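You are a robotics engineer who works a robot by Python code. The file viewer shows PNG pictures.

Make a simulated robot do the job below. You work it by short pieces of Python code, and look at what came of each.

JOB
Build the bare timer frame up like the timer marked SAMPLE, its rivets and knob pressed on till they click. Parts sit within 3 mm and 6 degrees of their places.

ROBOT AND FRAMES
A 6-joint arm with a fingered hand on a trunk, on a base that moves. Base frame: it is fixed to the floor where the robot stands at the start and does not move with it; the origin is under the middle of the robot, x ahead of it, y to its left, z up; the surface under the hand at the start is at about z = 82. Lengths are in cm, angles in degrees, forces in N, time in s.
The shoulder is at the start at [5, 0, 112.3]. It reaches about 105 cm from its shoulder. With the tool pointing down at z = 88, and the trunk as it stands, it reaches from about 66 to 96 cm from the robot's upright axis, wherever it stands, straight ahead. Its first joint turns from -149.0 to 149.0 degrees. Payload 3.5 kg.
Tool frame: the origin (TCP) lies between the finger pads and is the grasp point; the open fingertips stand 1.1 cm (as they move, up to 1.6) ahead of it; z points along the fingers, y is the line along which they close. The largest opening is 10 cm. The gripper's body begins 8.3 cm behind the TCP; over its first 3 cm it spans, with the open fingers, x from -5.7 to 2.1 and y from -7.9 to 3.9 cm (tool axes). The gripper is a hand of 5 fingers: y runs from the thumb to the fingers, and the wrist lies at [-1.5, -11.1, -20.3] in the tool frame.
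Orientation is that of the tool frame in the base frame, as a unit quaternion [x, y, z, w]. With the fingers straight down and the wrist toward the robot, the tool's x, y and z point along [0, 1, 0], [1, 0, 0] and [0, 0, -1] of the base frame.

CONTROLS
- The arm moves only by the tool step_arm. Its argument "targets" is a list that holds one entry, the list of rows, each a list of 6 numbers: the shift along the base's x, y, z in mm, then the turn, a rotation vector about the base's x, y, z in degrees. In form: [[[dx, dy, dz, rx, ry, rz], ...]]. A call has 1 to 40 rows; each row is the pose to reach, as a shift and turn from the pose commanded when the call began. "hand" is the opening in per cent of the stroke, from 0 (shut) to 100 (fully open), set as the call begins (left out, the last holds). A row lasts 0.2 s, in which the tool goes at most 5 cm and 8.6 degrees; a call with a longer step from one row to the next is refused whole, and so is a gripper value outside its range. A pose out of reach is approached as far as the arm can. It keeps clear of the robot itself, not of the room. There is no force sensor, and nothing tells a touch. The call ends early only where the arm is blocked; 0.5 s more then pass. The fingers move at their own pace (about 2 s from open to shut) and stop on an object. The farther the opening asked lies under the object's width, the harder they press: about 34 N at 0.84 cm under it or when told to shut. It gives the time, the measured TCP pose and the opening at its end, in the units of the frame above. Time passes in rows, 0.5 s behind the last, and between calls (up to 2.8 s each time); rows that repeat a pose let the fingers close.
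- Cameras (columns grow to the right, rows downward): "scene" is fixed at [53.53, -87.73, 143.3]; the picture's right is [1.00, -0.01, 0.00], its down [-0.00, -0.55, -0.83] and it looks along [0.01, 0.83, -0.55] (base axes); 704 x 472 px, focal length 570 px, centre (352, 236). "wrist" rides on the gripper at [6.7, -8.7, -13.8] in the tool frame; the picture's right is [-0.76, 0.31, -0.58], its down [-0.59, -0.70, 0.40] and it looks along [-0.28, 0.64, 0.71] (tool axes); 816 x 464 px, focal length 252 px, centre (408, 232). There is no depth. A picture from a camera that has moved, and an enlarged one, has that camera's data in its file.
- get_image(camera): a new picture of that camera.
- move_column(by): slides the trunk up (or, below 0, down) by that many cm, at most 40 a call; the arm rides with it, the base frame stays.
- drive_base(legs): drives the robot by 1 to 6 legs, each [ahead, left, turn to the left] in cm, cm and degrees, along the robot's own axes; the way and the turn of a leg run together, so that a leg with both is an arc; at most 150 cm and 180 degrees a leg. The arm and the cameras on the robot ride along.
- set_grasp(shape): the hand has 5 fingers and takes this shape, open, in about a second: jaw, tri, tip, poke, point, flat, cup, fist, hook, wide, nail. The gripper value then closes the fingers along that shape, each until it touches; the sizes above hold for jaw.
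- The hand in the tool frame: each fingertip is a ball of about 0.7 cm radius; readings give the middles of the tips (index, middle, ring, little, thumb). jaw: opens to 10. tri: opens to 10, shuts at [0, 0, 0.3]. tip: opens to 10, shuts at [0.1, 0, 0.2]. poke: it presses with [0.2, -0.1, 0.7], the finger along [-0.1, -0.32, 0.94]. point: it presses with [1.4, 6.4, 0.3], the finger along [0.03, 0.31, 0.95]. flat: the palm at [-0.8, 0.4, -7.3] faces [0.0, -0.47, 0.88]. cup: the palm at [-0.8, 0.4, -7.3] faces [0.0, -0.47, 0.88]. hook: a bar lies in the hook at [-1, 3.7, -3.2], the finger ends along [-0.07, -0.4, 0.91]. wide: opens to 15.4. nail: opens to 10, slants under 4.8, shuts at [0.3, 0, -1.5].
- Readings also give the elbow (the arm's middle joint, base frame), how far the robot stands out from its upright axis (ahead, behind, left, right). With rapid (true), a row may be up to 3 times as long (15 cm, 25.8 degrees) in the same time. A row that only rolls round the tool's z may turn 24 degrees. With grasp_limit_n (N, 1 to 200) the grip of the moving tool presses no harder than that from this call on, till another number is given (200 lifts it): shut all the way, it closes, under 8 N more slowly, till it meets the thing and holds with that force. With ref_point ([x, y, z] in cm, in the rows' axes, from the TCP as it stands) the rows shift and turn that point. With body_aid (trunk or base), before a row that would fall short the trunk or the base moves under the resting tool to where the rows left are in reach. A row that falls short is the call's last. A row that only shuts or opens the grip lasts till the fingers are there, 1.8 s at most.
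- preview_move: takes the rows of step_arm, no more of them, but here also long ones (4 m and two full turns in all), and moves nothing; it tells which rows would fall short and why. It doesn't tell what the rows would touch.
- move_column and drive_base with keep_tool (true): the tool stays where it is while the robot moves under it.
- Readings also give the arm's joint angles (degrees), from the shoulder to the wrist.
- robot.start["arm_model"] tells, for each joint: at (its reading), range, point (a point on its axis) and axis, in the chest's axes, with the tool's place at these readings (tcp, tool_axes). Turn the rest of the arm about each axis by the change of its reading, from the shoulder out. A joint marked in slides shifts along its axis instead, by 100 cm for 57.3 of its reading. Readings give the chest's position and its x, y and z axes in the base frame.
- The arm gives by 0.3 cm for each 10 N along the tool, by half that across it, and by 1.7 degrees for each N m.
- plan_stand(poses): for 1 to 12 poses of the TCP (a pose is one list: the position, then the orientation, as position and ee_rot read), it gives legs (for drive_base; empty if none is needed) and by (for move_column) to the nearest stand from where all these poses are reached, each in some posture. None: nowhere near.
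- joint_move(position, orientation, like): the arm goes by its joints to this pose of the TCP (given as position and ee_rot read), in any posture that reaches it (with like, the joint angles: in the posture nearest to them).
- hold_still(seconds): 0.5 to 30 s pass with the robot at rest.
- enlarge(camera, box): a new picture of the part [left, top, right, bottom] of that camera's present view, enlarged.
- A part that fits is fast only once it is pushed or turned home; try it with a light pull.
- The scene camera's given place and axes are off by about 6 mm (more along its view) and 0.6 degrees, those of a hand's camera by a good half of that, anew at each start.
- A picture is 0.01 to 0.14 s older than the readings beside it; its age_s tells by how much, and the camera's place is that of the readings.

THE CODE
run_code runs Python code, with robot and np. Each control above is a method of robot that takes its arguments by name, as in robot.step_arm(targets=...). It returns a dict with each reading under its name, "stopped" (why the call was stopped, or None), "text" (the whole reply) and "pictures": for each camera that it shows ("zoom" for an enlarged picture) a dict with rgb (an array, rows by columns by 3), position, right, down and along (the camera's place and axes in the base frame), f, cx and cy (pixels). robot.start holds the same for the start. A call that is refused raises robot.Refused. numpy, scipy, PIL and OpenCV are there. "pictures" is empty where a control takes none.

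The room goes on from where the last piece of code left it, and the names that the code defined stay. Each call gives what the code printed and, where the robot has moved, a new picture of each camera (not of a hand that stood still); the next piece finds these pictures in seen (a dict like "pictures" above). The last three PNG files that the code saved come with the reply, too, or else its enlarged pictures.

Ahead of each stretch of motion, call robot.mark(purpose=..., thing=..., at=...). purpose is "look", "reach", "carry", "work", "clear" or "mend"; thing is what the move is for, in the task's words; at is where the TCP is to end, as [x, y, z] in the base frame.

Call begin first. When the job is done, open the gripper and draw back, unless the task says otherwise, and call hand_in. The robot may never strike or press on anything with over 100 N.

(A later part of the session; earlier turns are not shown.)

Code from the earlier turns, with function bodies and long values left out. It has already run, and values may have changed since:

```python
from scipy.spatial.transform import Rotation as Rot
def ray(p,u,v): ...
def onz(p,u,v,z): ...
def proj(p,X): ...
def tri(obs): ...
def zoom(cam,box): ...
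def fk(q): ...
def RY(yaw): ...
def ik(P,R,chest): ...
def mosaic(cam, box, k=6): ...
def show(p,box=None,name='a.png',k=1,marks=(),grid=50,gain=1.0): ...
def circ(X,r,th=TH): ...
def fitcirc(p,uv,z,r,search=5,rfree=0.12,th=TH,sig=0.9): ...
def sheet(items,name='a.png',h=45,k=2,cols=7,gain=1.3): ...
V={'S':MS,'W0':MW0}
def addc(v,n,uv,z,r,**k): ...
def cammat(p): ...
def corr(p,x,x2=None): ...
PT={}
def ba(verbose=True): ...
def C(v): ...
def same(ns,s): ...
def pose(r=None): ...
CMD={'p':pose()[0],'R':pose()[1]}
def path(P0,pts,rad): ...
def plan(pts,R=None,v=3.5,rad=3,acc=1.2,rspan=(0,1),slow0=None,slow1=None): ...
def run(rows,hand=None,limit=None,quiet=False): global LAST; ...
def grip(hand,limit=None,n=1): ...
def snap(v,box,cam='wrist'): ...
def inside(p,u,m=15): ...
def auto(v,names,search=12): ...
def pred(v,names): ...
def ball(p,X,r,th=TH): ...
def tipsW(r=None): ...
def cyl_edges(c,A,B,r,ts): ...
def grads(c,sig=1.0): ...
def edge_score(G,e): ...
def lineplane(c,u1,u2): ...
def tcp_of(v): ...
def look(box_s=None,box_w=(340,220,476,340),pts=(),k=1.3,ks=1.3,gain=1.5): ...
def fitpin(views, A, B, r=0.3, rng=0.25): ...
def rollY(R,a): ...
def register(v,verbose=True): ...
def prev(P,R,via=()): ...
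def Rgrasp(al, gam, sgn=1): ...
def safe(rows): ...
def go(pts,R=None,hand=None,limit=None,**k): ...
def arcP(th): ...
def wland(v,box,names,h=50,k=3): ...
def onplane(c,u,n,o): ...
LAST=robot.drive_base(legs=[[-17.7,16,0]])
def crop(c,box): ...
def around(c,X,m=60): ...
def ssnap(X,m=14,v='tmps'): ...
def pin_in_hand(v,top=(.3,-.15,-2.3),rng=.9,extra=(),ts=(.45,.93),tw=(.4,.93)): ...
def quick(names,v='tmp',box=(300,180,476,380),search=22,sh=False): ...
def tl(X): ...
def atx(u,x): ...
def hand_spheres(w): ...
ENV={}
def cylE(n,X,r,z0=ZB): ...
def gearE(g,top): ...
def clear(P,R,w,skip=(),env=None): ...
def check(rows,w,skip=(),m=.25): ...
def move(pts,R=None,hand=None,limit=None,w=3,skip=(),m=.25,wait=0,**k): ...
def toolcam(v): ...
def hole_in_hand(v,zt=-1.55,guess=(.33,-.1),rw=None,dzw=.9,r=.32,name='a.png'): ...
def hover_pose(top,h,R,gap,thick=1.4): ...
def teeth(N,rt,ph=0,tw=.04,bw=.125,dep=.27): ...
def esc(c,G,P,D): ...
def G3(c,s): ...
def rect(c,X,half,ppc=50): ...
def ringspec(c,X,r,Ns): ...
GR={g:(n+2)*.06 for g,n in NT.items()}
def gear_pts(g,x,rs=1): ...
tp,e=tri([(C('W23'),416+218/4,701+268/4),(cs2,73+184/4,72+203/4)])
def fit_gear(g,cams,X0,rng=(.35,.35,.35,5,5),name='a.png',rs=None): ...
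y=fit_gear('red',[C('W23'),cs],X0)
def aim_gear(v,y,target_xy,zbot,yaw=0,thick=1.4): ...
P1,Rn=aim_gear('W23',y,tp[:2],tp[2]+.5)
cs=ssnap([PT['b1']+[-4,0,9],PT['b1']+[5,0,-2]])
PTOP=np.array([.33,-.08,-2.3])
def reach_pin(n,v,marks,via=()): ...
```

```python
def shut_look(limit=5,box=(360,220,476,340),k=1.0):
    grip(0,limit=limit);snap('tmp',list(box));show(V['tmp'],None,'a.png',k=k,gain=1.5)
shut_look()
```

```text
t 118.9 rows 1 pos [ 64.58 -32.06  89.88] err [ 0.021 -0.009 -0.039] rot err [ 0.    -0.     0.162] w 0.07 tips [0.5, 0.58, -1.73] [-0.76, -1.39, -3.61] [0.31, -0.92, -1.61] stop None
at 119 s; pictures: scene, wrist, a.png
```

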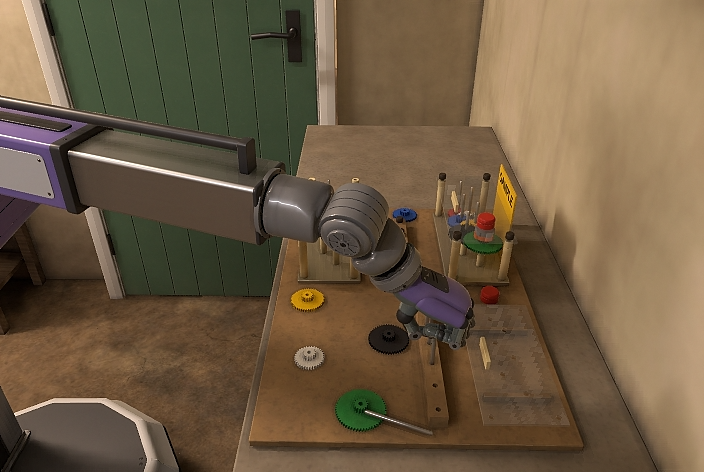

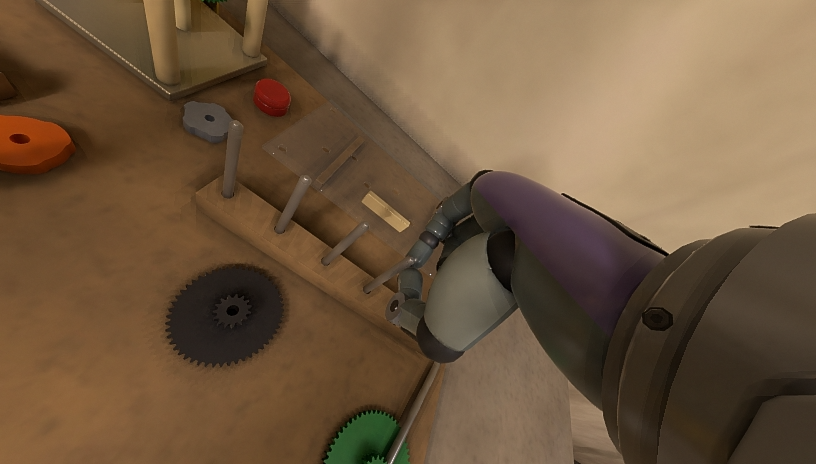

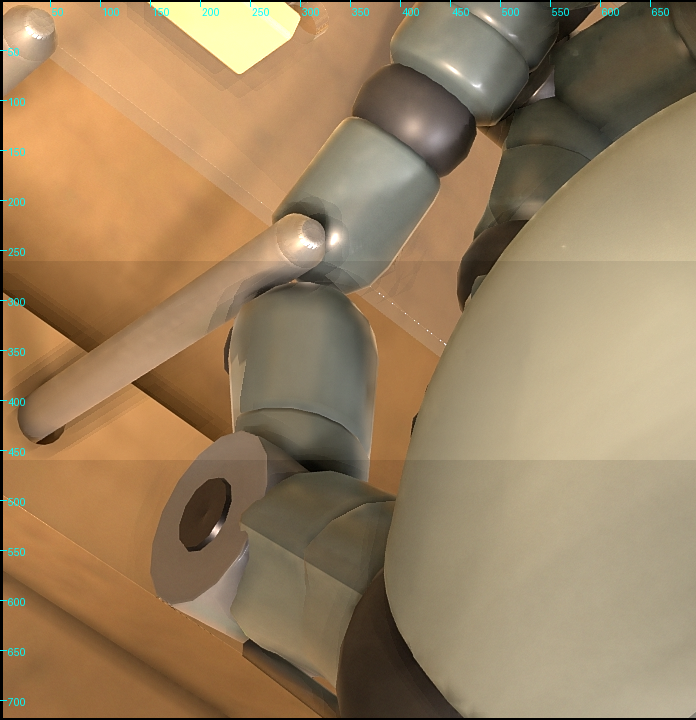

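```python
import inspect
print(LAST['text'])
look()
```

```text
time_s: 118.9
position: [64.58, -32.06, 89.88]
ee_rot: [0.706, 0.708, 0.0, 0.0]
grip_width: 0.07
shape: nail
fingertips: [[0.5, 0.58, -1.73], [-0.76, -1.39, -3.61], [-2.34, -1.71, -4.41], [-3.31, -1.68, -5.17], [0.31, -0.92, -1.61]]
joint angles: [19.2, 88.4, 0.0, 13.2, 14.4, -53.8, -24.3]
elbow: [43.75, -30.28, 110.45]
joints allow a turn about the tool's z of: [110.0, -60.0]
trunk travel left (down, up): [-61.8, 9.2]
robot x, y, heading: [-18.73, -9.64, -0.2]
stands out: [88.5, 33.8, 31.0, 31.0]
chest position: [-18.52, -9.9, 112.27]
chest axes: [[1.0, -0.0031, -0.001], [0.0031, 1.0, -0.0001], [0.001, 0.0001, 1.0]]
tcp by camera [ 64.559 -32.147  89.854] cmd [ 64.559 -32.051  89.919]
at 119 s; pictures: a.png, b.png
```

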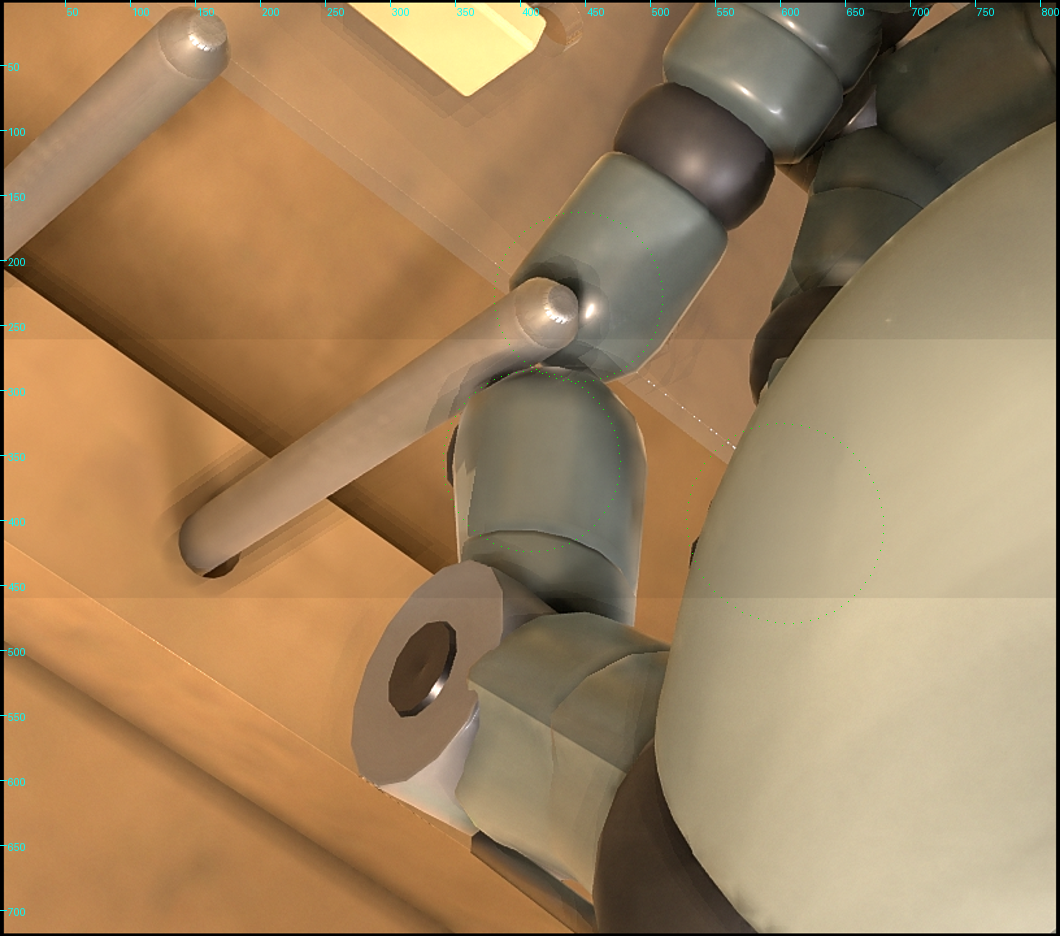

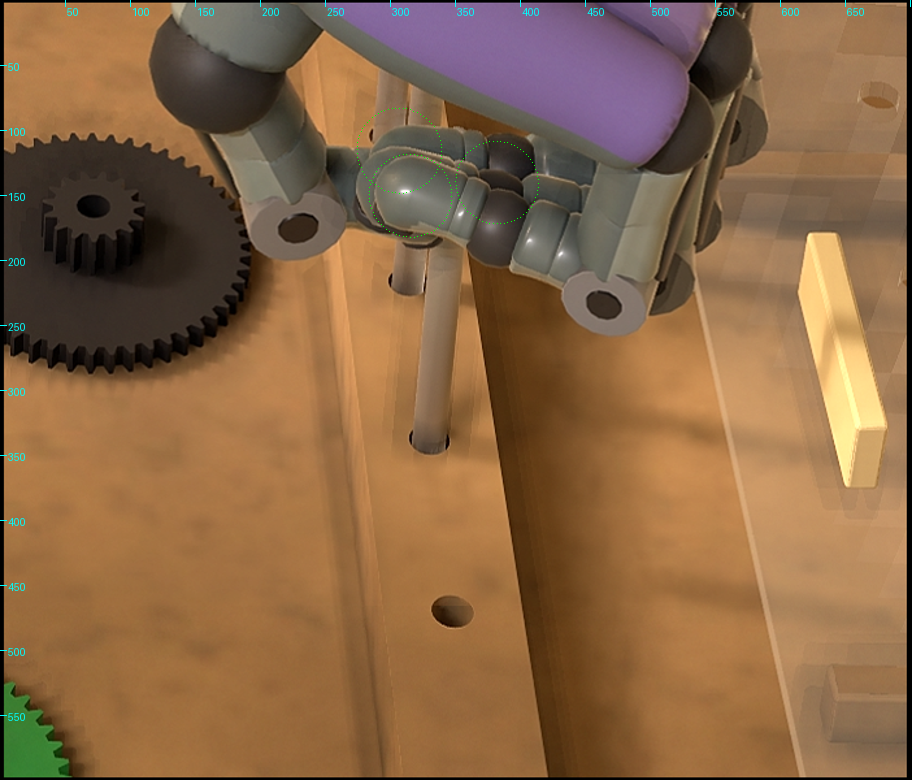

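```python
robot.mark(purpose='mend',thing='pin in the rack',at=CMD['p'].round(2).tolist())
grip(13,n=2)
snap('tmp',[340,200,476,340]);c=C('tmp');p,R=tcp_of('tmp');print(p,LAST['fingertips'])
T=p+np.array(LAST['fingertips'])@R.T
show(c,None,'a.png',k=1.2,gain=1.5,marks=[ball(c,t,.7) for t in T[[0,4]]]+[proj(c,p+R@np.array([x,y,-2.3])) for x in (0,.5,1) for y in (-.5,0,.5)])
```

```text
t 120.3 rows 2 pos [ 64.59 -32.06  89.88] err [ 0.031 -0.009 -0.039] rot err [ 0.    -0.     0.162] w 1.29 tips [0.4, 1.38, -1.51] [-0.93, -1.22, -3.33] [0.3, -1.42, -1.42] stop None
[ 64.56  -32.135  89.854] [[0.4, 1.38, -1.51], [-0.93, -1.22, -3.33], [-2.25, -1.79, -4.13], [-3.34, -1.56, -4.87], [0.3, -1.42, -1.42]]
at 120 s; pictures: scene, wrist, a.png
```

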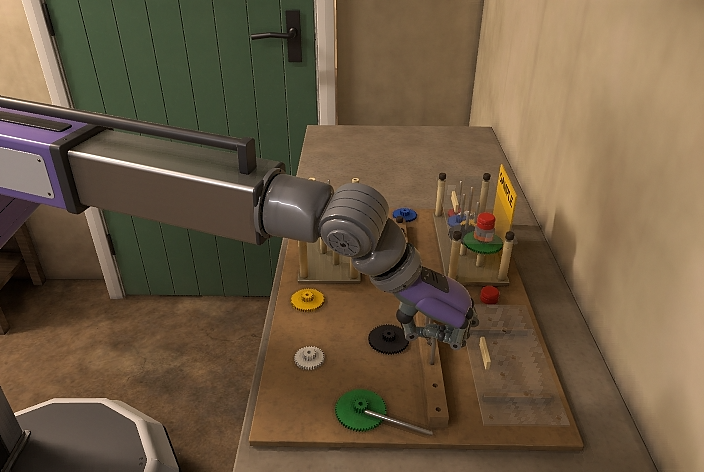

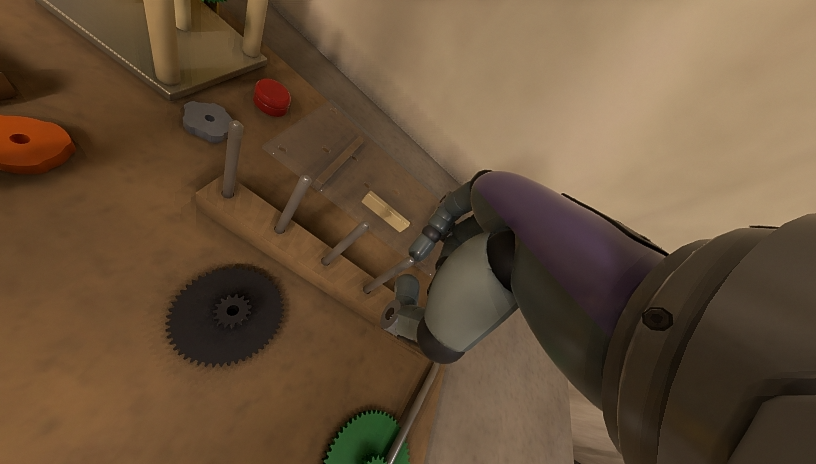

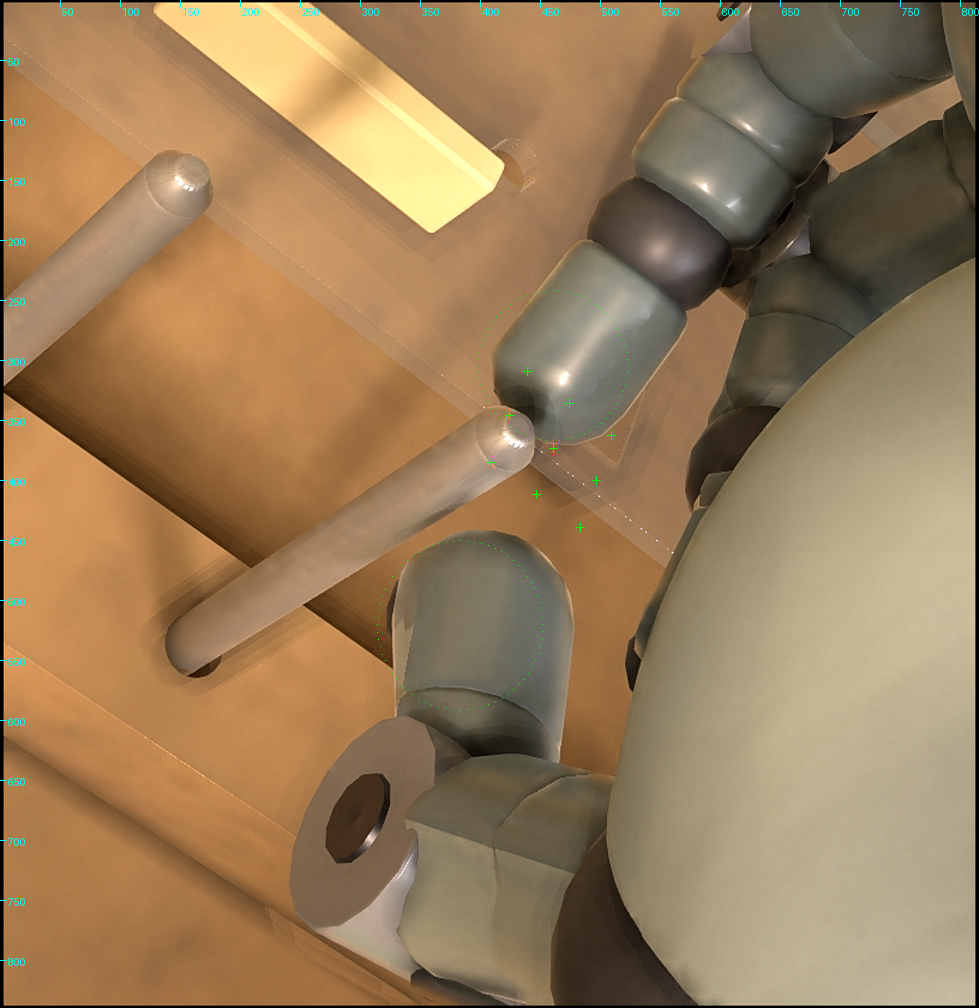

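```python
p,R=quick(['black','grey','orange'],'W25',box=(0,40,476,464),sh=True)
c=C('W25');c2=C('tmp')
print(V['W25']['rgb'].shape)
off=np.array([V['W25']['cx']-V['tmp']['cx'],V['W25']['cy']-V['tmp']['cy']])
u=np.array([430,360])+off
for z in (92.1,92.3): 
    X=onz(c,*u,z);print(X,R.T@(X-p))
print(PT['r3'])
T=p+np.array(LAST['fingertips'])@R.T
show(c,[u[0]-330,u[1]-200,u[0]+200,u[1]+300],'a.png',k=1.8,gain=1.5,marks=[u]+[ball(c,t,.7) for t in T[[0,4]]]+[proj(c,p+R@np.array([x,0,-1.5])) for x in (0,.2,.4)],grid=0)
```

```text
W25 VN [ 0.025  0.006  0.022 -0.009  0.068  0.077] res {'black': 0.4, 'grey': 0.4, 'orange': 0.4} tcp [ 64.552 -32.058  89.928] tcp-cmd [-0.007 -0.007  0.009] rot [-0.055  0.041 -0.085]
(2544, 2856, 3)
[ 64.553 -31.227  92.1  ] [ 0.828 -0.002 -2.173]
[ 64.403 -31.131  92.3  ] [ 0.924 -0.152 -2.373]
[ 64.465 -31.631  92.291]
at 120 s; pictures: c.png, a.png
```

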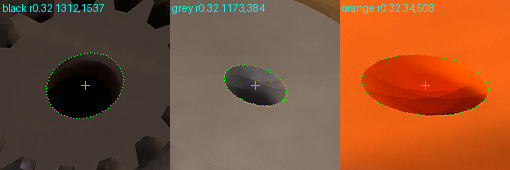

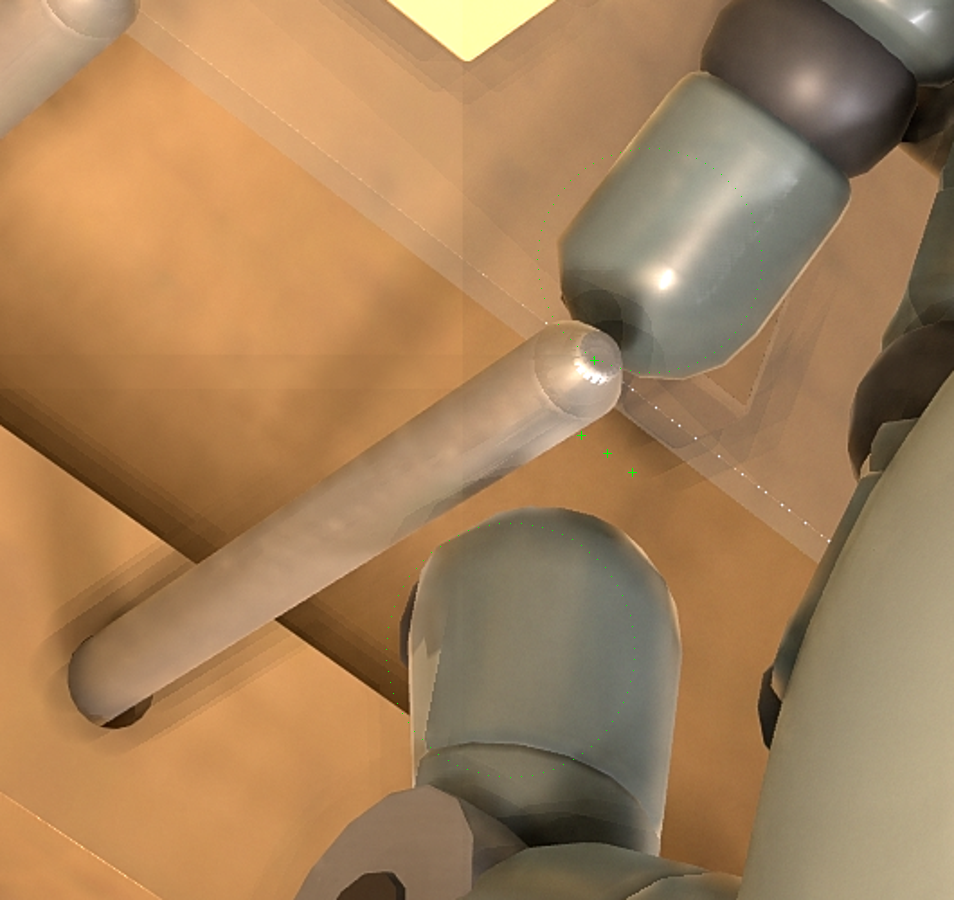

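```python
PTOP=np.array([0.2,-0.05,-2.3])
CMD['p']=p.copy()
Pp=p+np.array([-0.08,0.72,0])
robot.mark(purpose='mend',thing='pin in the rack',at=Pp.round(2).tolist())
go([Pp],v=.6)
snap('tmp',[360,220,476,340]);show(V['tmp'],None,'b.png',k=1,gain=1.5)
```

```text
t 121.1 rows 2 pos [ 64.42 -31.47  89.93] err [-0.052 -0.132  0.002] rot err [ 0.    -0.     0.162] w 1.36 tips [0.4, 1.38, -1.51] [-0.93, -1.22, -3.33] [0.24, -1.5, -1.52] stop None
at 121 s; pictures: scene, wrist, b.png
```

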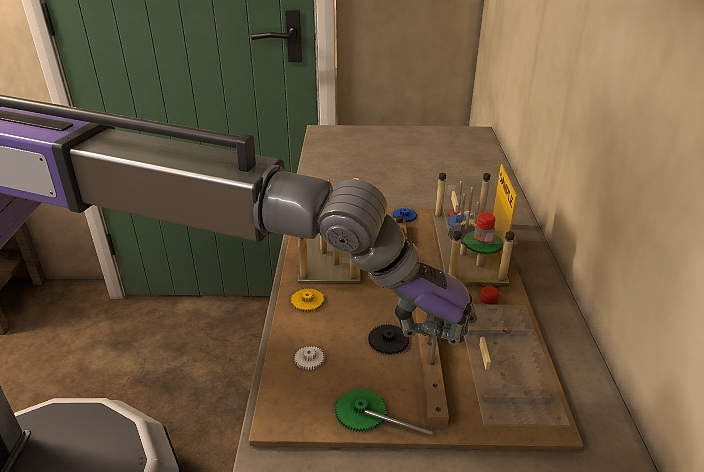

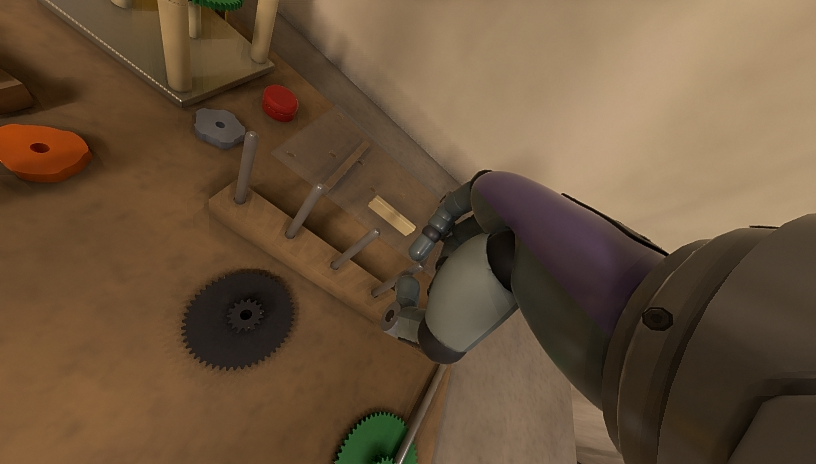

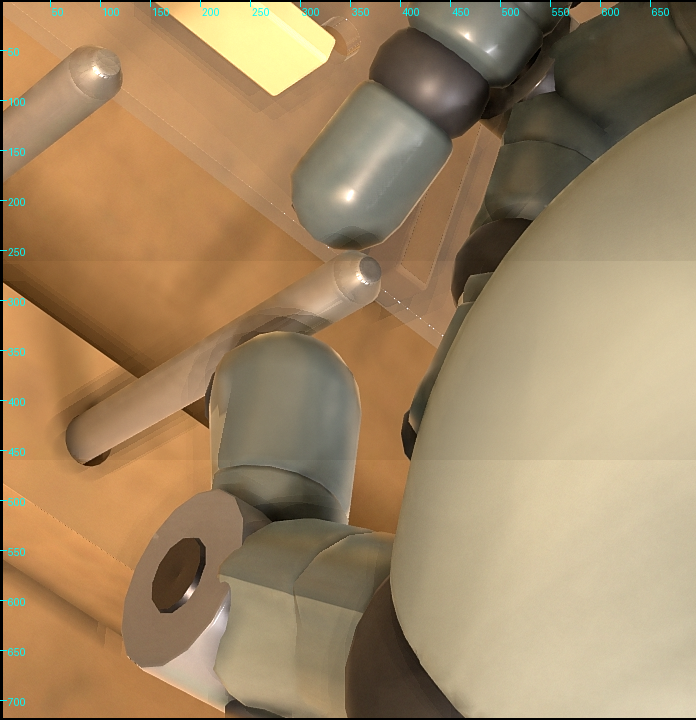

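```python
shut_look()
```

```text
t 122.3 rows 1 pos [ 64.42 -31.47  89.92] err [-0.052 -0.132 -0.008] rot err [ 0.    -0.     0.162] w 0.21 tips [0.37, 0.84, -1.64] [-0.81, -1.49, -3.67] [0.31, -0.99, -1.6] stop None
at 122 s; pictures: scene, wrist, a.png
```

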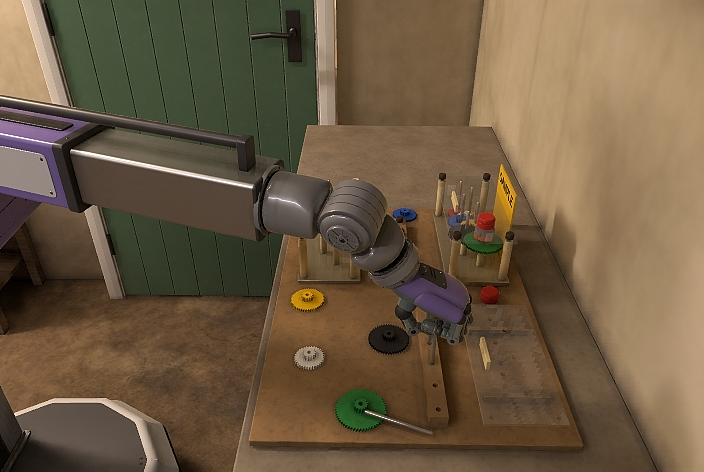

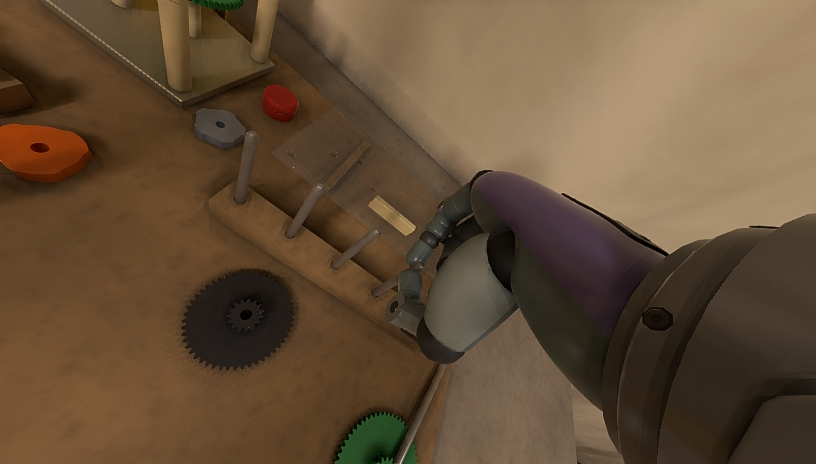

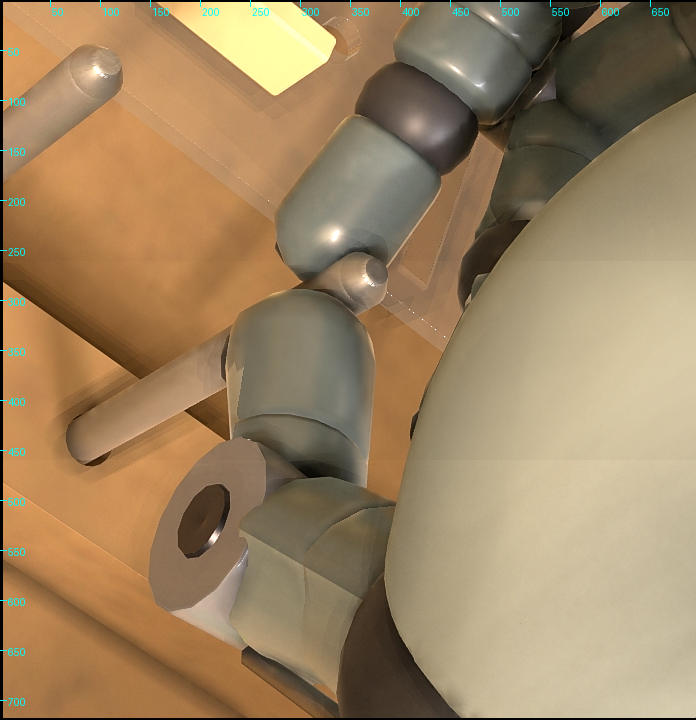

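```python
p,R=pose();p0=CMD['p'].copy()
del ENV['r3']
foot=np.array([0.1,0.05,6.8])
Ph=PT['b2']+[0,0,.6]-RY(0)@foot
robot.mark(purpose='carry',thing='pin to the second boss',at=Ph.round(2).tolist())
move([np.r_[p0[:2],101.2],np.r_[Ph[:2],101.2],Ph],RY(0),rad=[1.5,1.2],w=.4,slow0=(2.6,.8),slow1=(3,1.2))
p,R=quick(['pFL','pFR','pNR','pNL'],'W26',box=(100,120,476,464),sh=True)
T,B=pin_in_hand('W26',top=(.15,-.05,-2.3),extra=[PT['b2']])
print('foot - boss',B-PT['b2'])
```

```text
clearance (2.1, 'pin1', 'thumb', [50.6, 6.2, 93.4])
t 128.0 rows 23 pos [50.74  6.06 93.47] err [ 0.132 -0.139  0.032] rot err [-0.     0.     0.162] w 0.02 tips [0.49, 0.67, -1.59] [-0.83, -1.39, -4.16] [0.32, -0.99, -1.5] stop None
W26 VN [-0.009  0.009  0.031  0.031 -0.058 -0.059] res {'pFL': 0.9, 'pFR': 1.2} tcp [50.654  6.131 93.435] tcp-cmd [ 0.046 -0.069 -0.003] rot [-0.025  0.056 -0.033]
top [50.64   6.148 95.735] foot [50.8    5.93  86.639] tilt xy [ 1.002 -1.373] foot in tool [-0.197  0.153  6.796] top in tool [ 0.017 -0.016 -2.3  ]
foot - boss [ 0.141 -0.369  0.601]
at 128 s; pictures: scene, wrist, c.png, a.png, b.png
```

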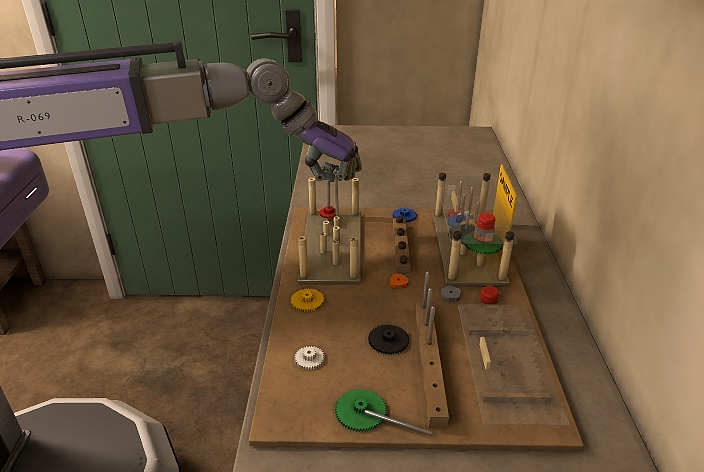

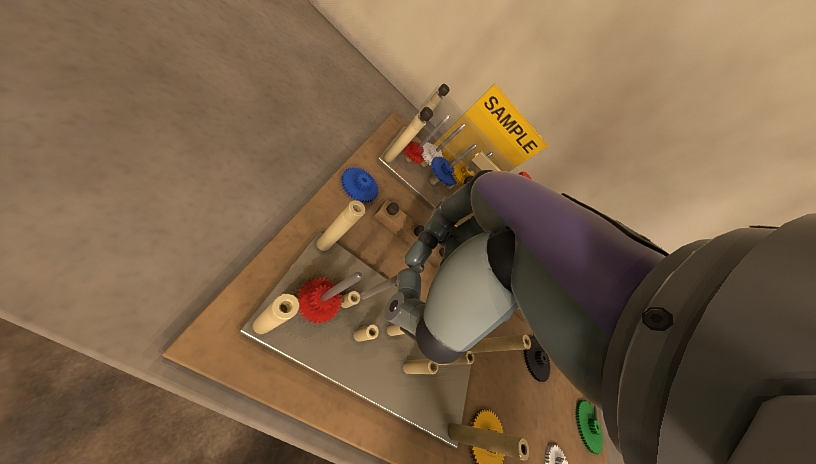

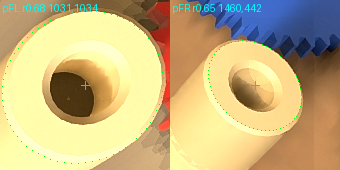

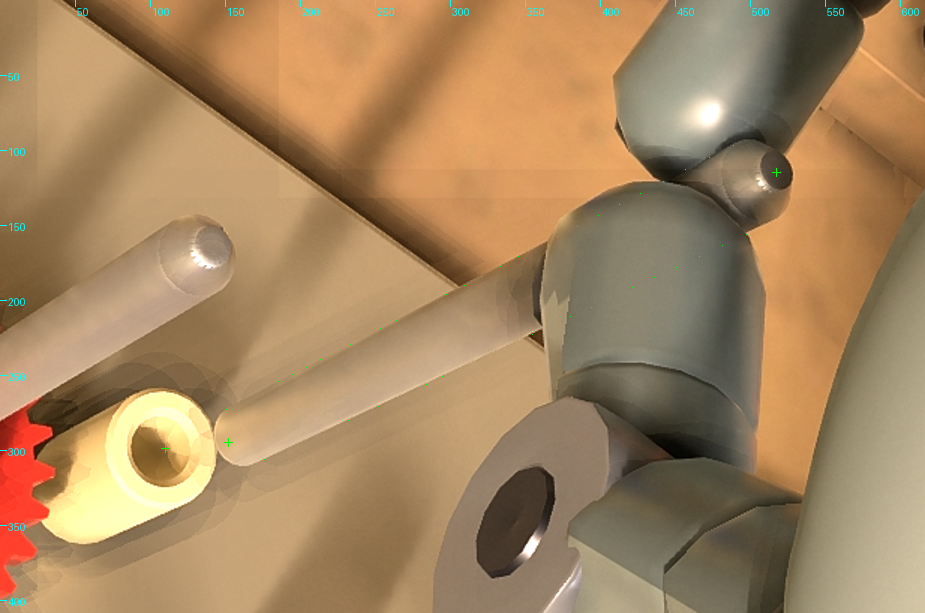

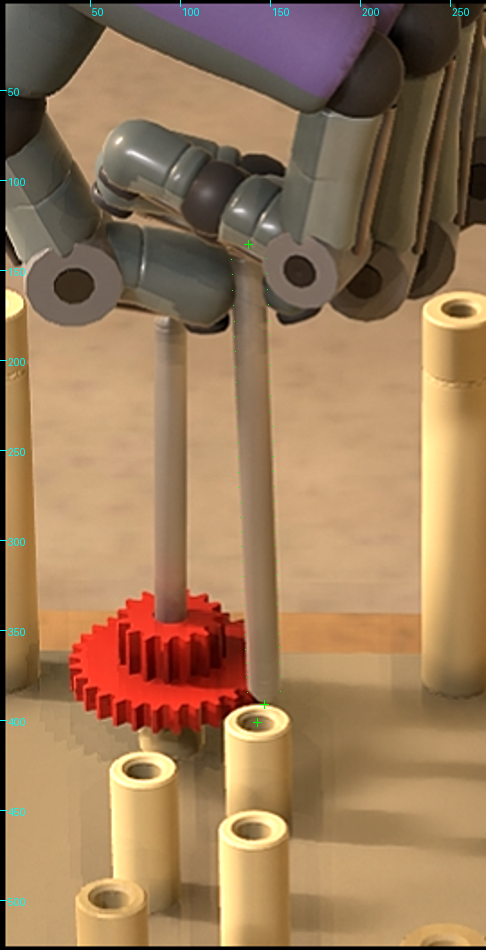

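```python
def seat_pin(b,T,B,p,zfoot=84.25):
    CMD['p']=p.copy();b=PT[b];dB=(b-B)[:2];dT=(b-T)[:2]
    P1=p+np.r_[dB,b[2]+.45-B[2]];P2=p+np.r_[dB,b[2]-.55-B[2]];P3=p+np.r_[dT*.8+dB*.2,zfoot-B[2]]
    robot.mark(purpose='carry',thing='pin into its boss',at=P3.round(2).tolist())
    move([P1,P2,P3],rad=[.15,.3],v=.45,w=.4,m=.1)
seat_pin('b2',T,B,p)
look(box_w=(300,220,476,360),pts=[PT['b2']],k=1.0,ks=1.3)
```

```text
clearance (1.16, 'pin1', 'thumb', [50.6, 6.4, 91.9])
t 129.6 rows 6 pos [50.63  6.37 90.91] err [-0.01   0.045 -0.136] rot err [-0.     0.     0.162] w 0.02 tips [0.49, 0.67, -1.59] [-0.83, -1.39, -4.16] [0.32, -0.99, -1.5] stop None
tcp by camera [50.522  6.417 91.127] cmd [50.64   6.325 91.046]
at 130 s; pictures: scene, wrist, a.png, b.png
```

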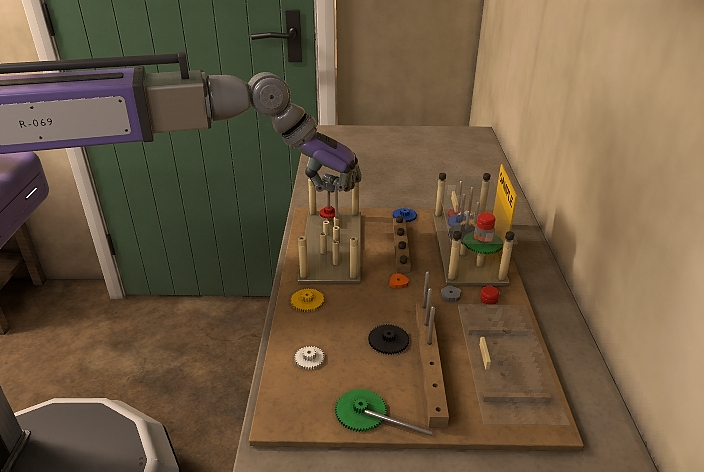

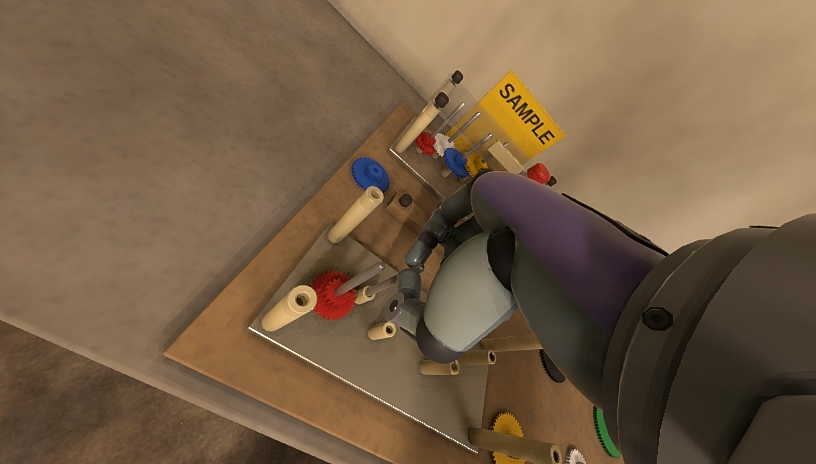

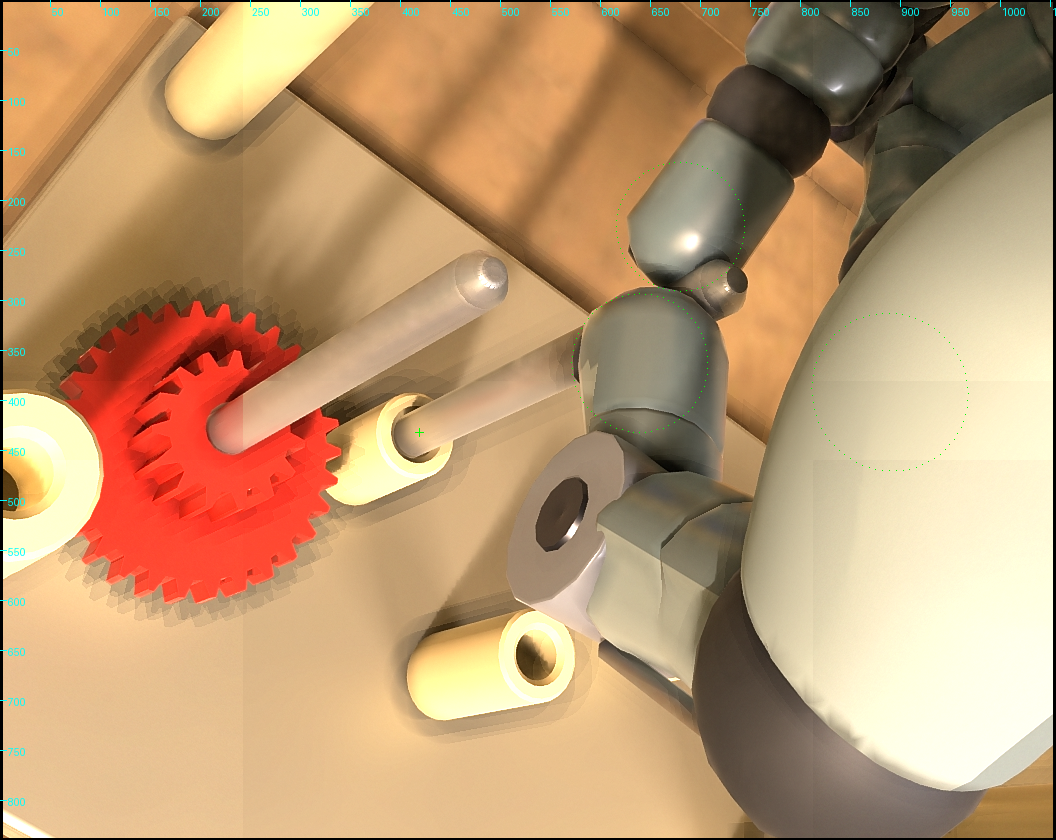

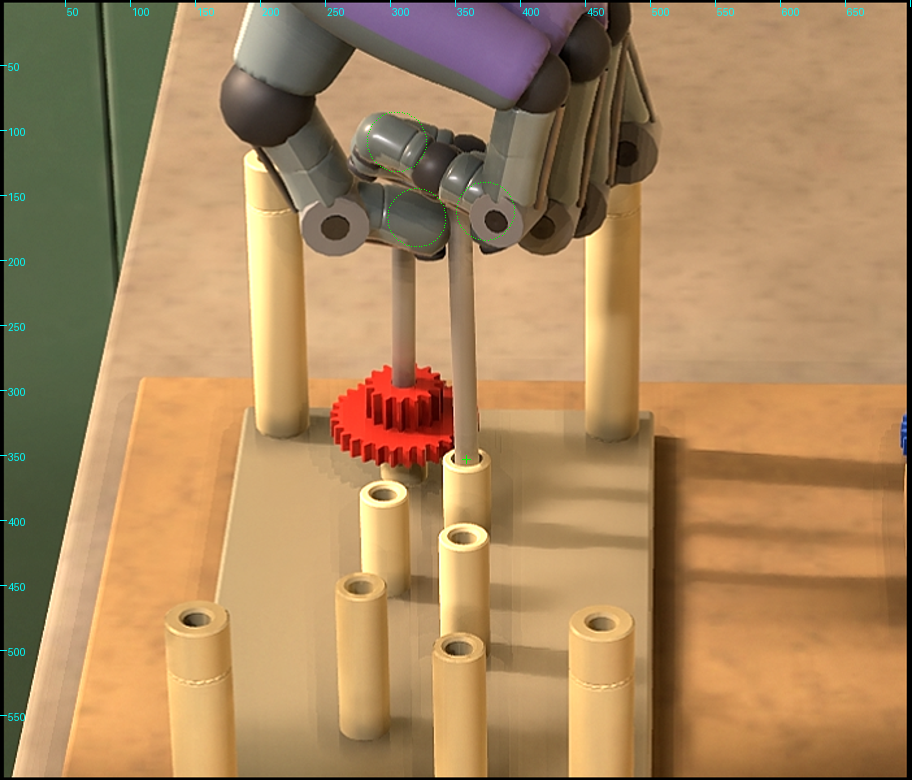

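```python
GT=np.array([0.25,-0.03,-1.5])
def reach_gear(g,v,marks,yaw=0,zup=95.5,skip=(),via=(),box=(40,40,476,464),hand=30,wait=1,top=None,rspan=(.15,.8)):
    R=RY(yaw);Pp=(PT[g] if top is None else top)-R@GT;p0=CMD['p'].copy()
    robot.mark(purpose='reach',thing=g+' gear' if g in GR else g+' cam',at=Pp.round(2).tolist())
    move([np.r_[p0[:2],zup]]+list(via)+[np.r_[Pp[:2],zup-1.5],Pp],R,hand=hand,wait=wait,rad=[1.8]+[3]*len(via)+[4],w=hand/10,skip=(g,g+'w','board')+tuple(skip),slow0=(2,1.2),slow1=(2.5,.9),rspan=rspan)
    p,R=quick(marks,v,box=box,sh=True);print('top in tool',R.T@(PT[g]-p))
    c=C(v);u=proj(c,PT[g]);show(c,[u[0]-330,u[1]-260,u[0]+250,u[1]+300],'a.png',k=1.3,gain=1.5,marks=[u,proj(c,circ(PT[g],.32))],grid=0)
    return p,R
PT['pin2']=np.r_[PT['b2'][:2],93.07]
p,R=reach_gear('white','W27',['white','yellow','black'])
cylE('pin2',PT['pin2'],.3)
cs=ssnap([PT['pin2'],PT['b2'],PT['pin1'] if 'pin1' in PT else PT['b1']],m=20);show(cs,None,'b.png',k=2,gain=1.4,marks=[proj(cs,PT['pin2']),proj(cs,np.r_[PT['b1'][:2],93.07])])
```

```text
clearance (1.3, 'pin1', 'thumb', [50.6, 6.3, 91.0])
t 135.8 rows 20 pos [ 47.11 -28.67  83.07] err [-0.048  0.12  -0.026] rot err [-0.     0.     0.162] w 2.93 tips [0.21, 2.23, -1.41] [-0.91, -1.23, -3.17] [0.19, -2.29, -1.47] stop None
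W27 VN [ 0.056  0.026 -0.034 -0.101  0.109 -0.042] res {'white': 1.3, 'yellow': 0.8, 'black': 0.4} tcp [ 47.119 -28.659  83.089] tcp-cmd [-0.039  0.131 -0.008] rot [ 0.071  0.077 -0.1  ]
top in tool [ 0.121  0.007 -1.507]
at 136 s; pictures: scene, wrist, c.png, a.png, b.png
```

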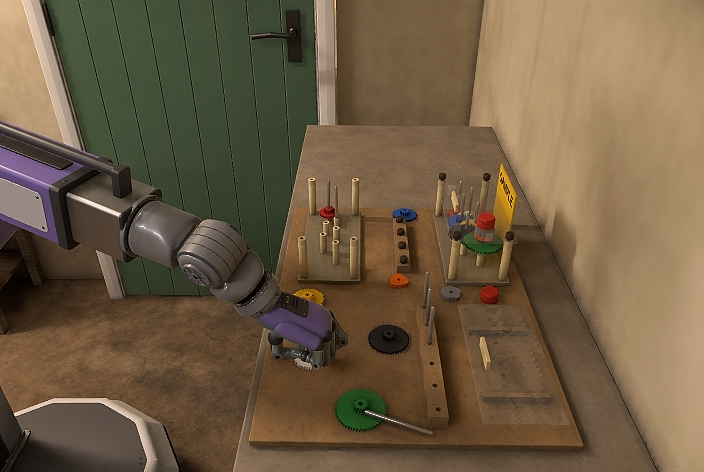

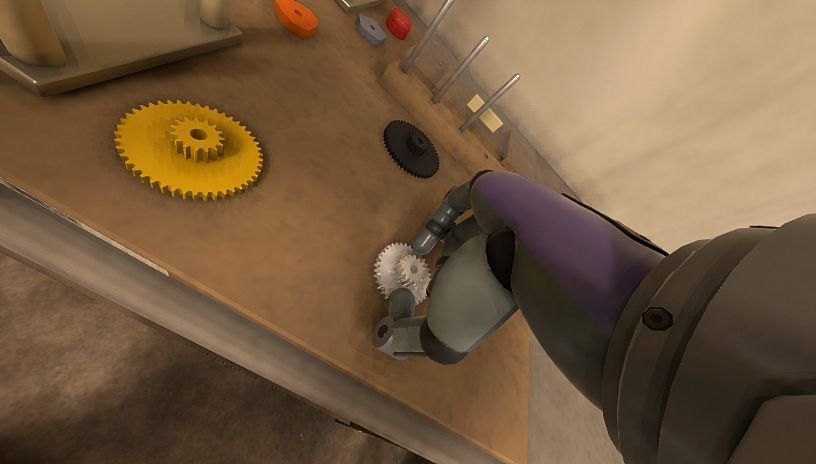

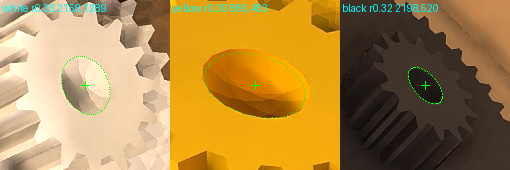

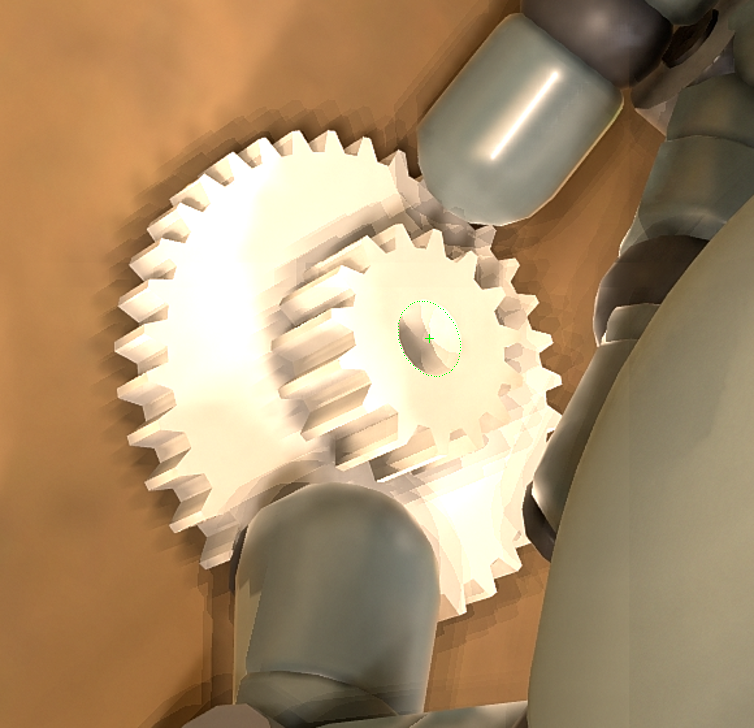

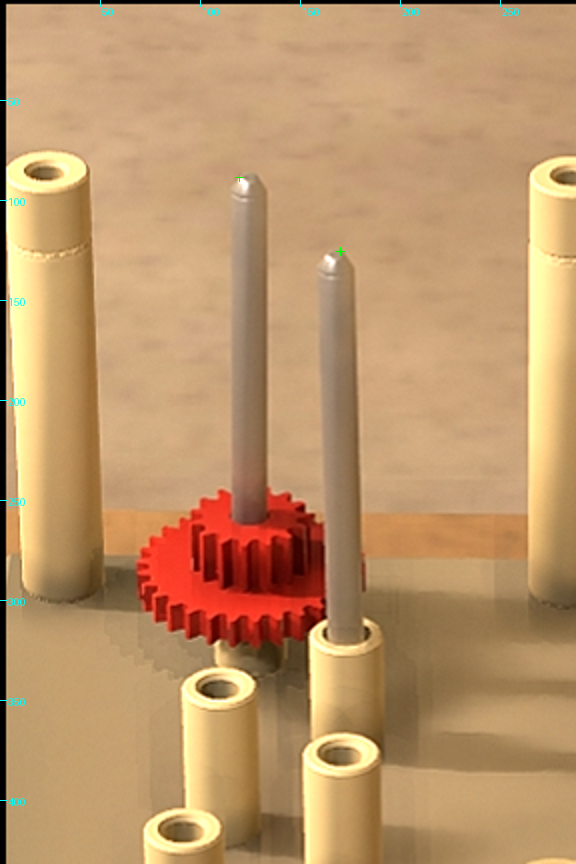

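```python
def tipd(): 
    t=np.array(LAST['fingertips']);return np.linalg.norm(t[0]-t[4])
def carry_gear(g,pin,gap,yaw=0,via=(),zc=None,rspan=(.2,.8),thick=1.4):
    p0=CMD['p'].copy();R=RY(yaw);Ph=hover_pose(PT[pin],GT,R,gap,thick);zc=zc or Ph[2]+.3
    ENV.pop(g,None);ENV.pop(g+'w',None)
    robot.mark(purpose='carry',thing=g+(' gear' if g in GR else ' cam')+' onto its pin',at=Ph.round(2).tolist())
    move([np.r_[p0[:2],zc]]+list(via)+[Ph],R,rad=[4]+[3]*len(via),w=2,skip=('board',),slow0=(1.6,.8),rspan=rspan)
CMD['p']=p.copy()
grip(0,limit=5);print(tipd())
assert 2.9<tipd()<3.7
carry_gear('white','pin2',3.7)
p,R=quick(['pFL','pFR'],'W28',box=(200,140,476,400))
c=C('W28');cs=ssnap([PT['pin2'],p+R@GT+[0,0,1],p+[3,0,0],p-[3,0,0]],m=16,v='S28')
y=fit_gear('white',[c,cs],p+R@GT);print('in tool',R.T@(y[:3]-p))
sheet([('pin2 w',c,proj(c,PT['pin2']),[proj(c,PT['pin2'])]),('pin2 s',cs,proj(cs,PT['pin2']),[proj(cs,PT['pin2'])])],'b.png',h=50,k=4,gain=1.5)
```

```text
t 137.2 rows 1 pos [ 47.12 -28.68  83.11] err [ 0.001 -0.021  0.021] rot err [ 0.081 -0.081  0.162] w 1.95 tips [0.29, 1.72, -1.42] [-0.81, -1.48, -3.94] [0.28, -1.84, -1.44] stop None
3.5600702240264868
clearance (4.54, 'pin2', 'thumb', [50.7, 6.0, 96.7])
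t 141.8 rows 18 pos [50.83  5.96 96.68] err [ 0.142 -0.089  0.01 ] rot err [-0.     0.     0.162] w 0.0 tips [0.46, 0.34, -1.72] [-0.81, -1.54, -4.57] [0.16, -0.78, -1.55] stop None
W28 VN [ 0.001 -0.009  0.044 -0.046  0.014  0.132] res {'pFL': 1.3, 'pFR': 2.0} tcp [50.776  5.94  96.76 ] tcp-cmd [ 0.088 -0.11   0.09 ] rot [-0.093  0.077 -0.082]
white top [50.693  6.704 98.992] tilt [ 2.523 -2.128] phase [0.355 0.517]
in tool [ 0.761 -0.087 -2.232]
at 142 s; pictures: scene, wrist, a.png, b.png
```

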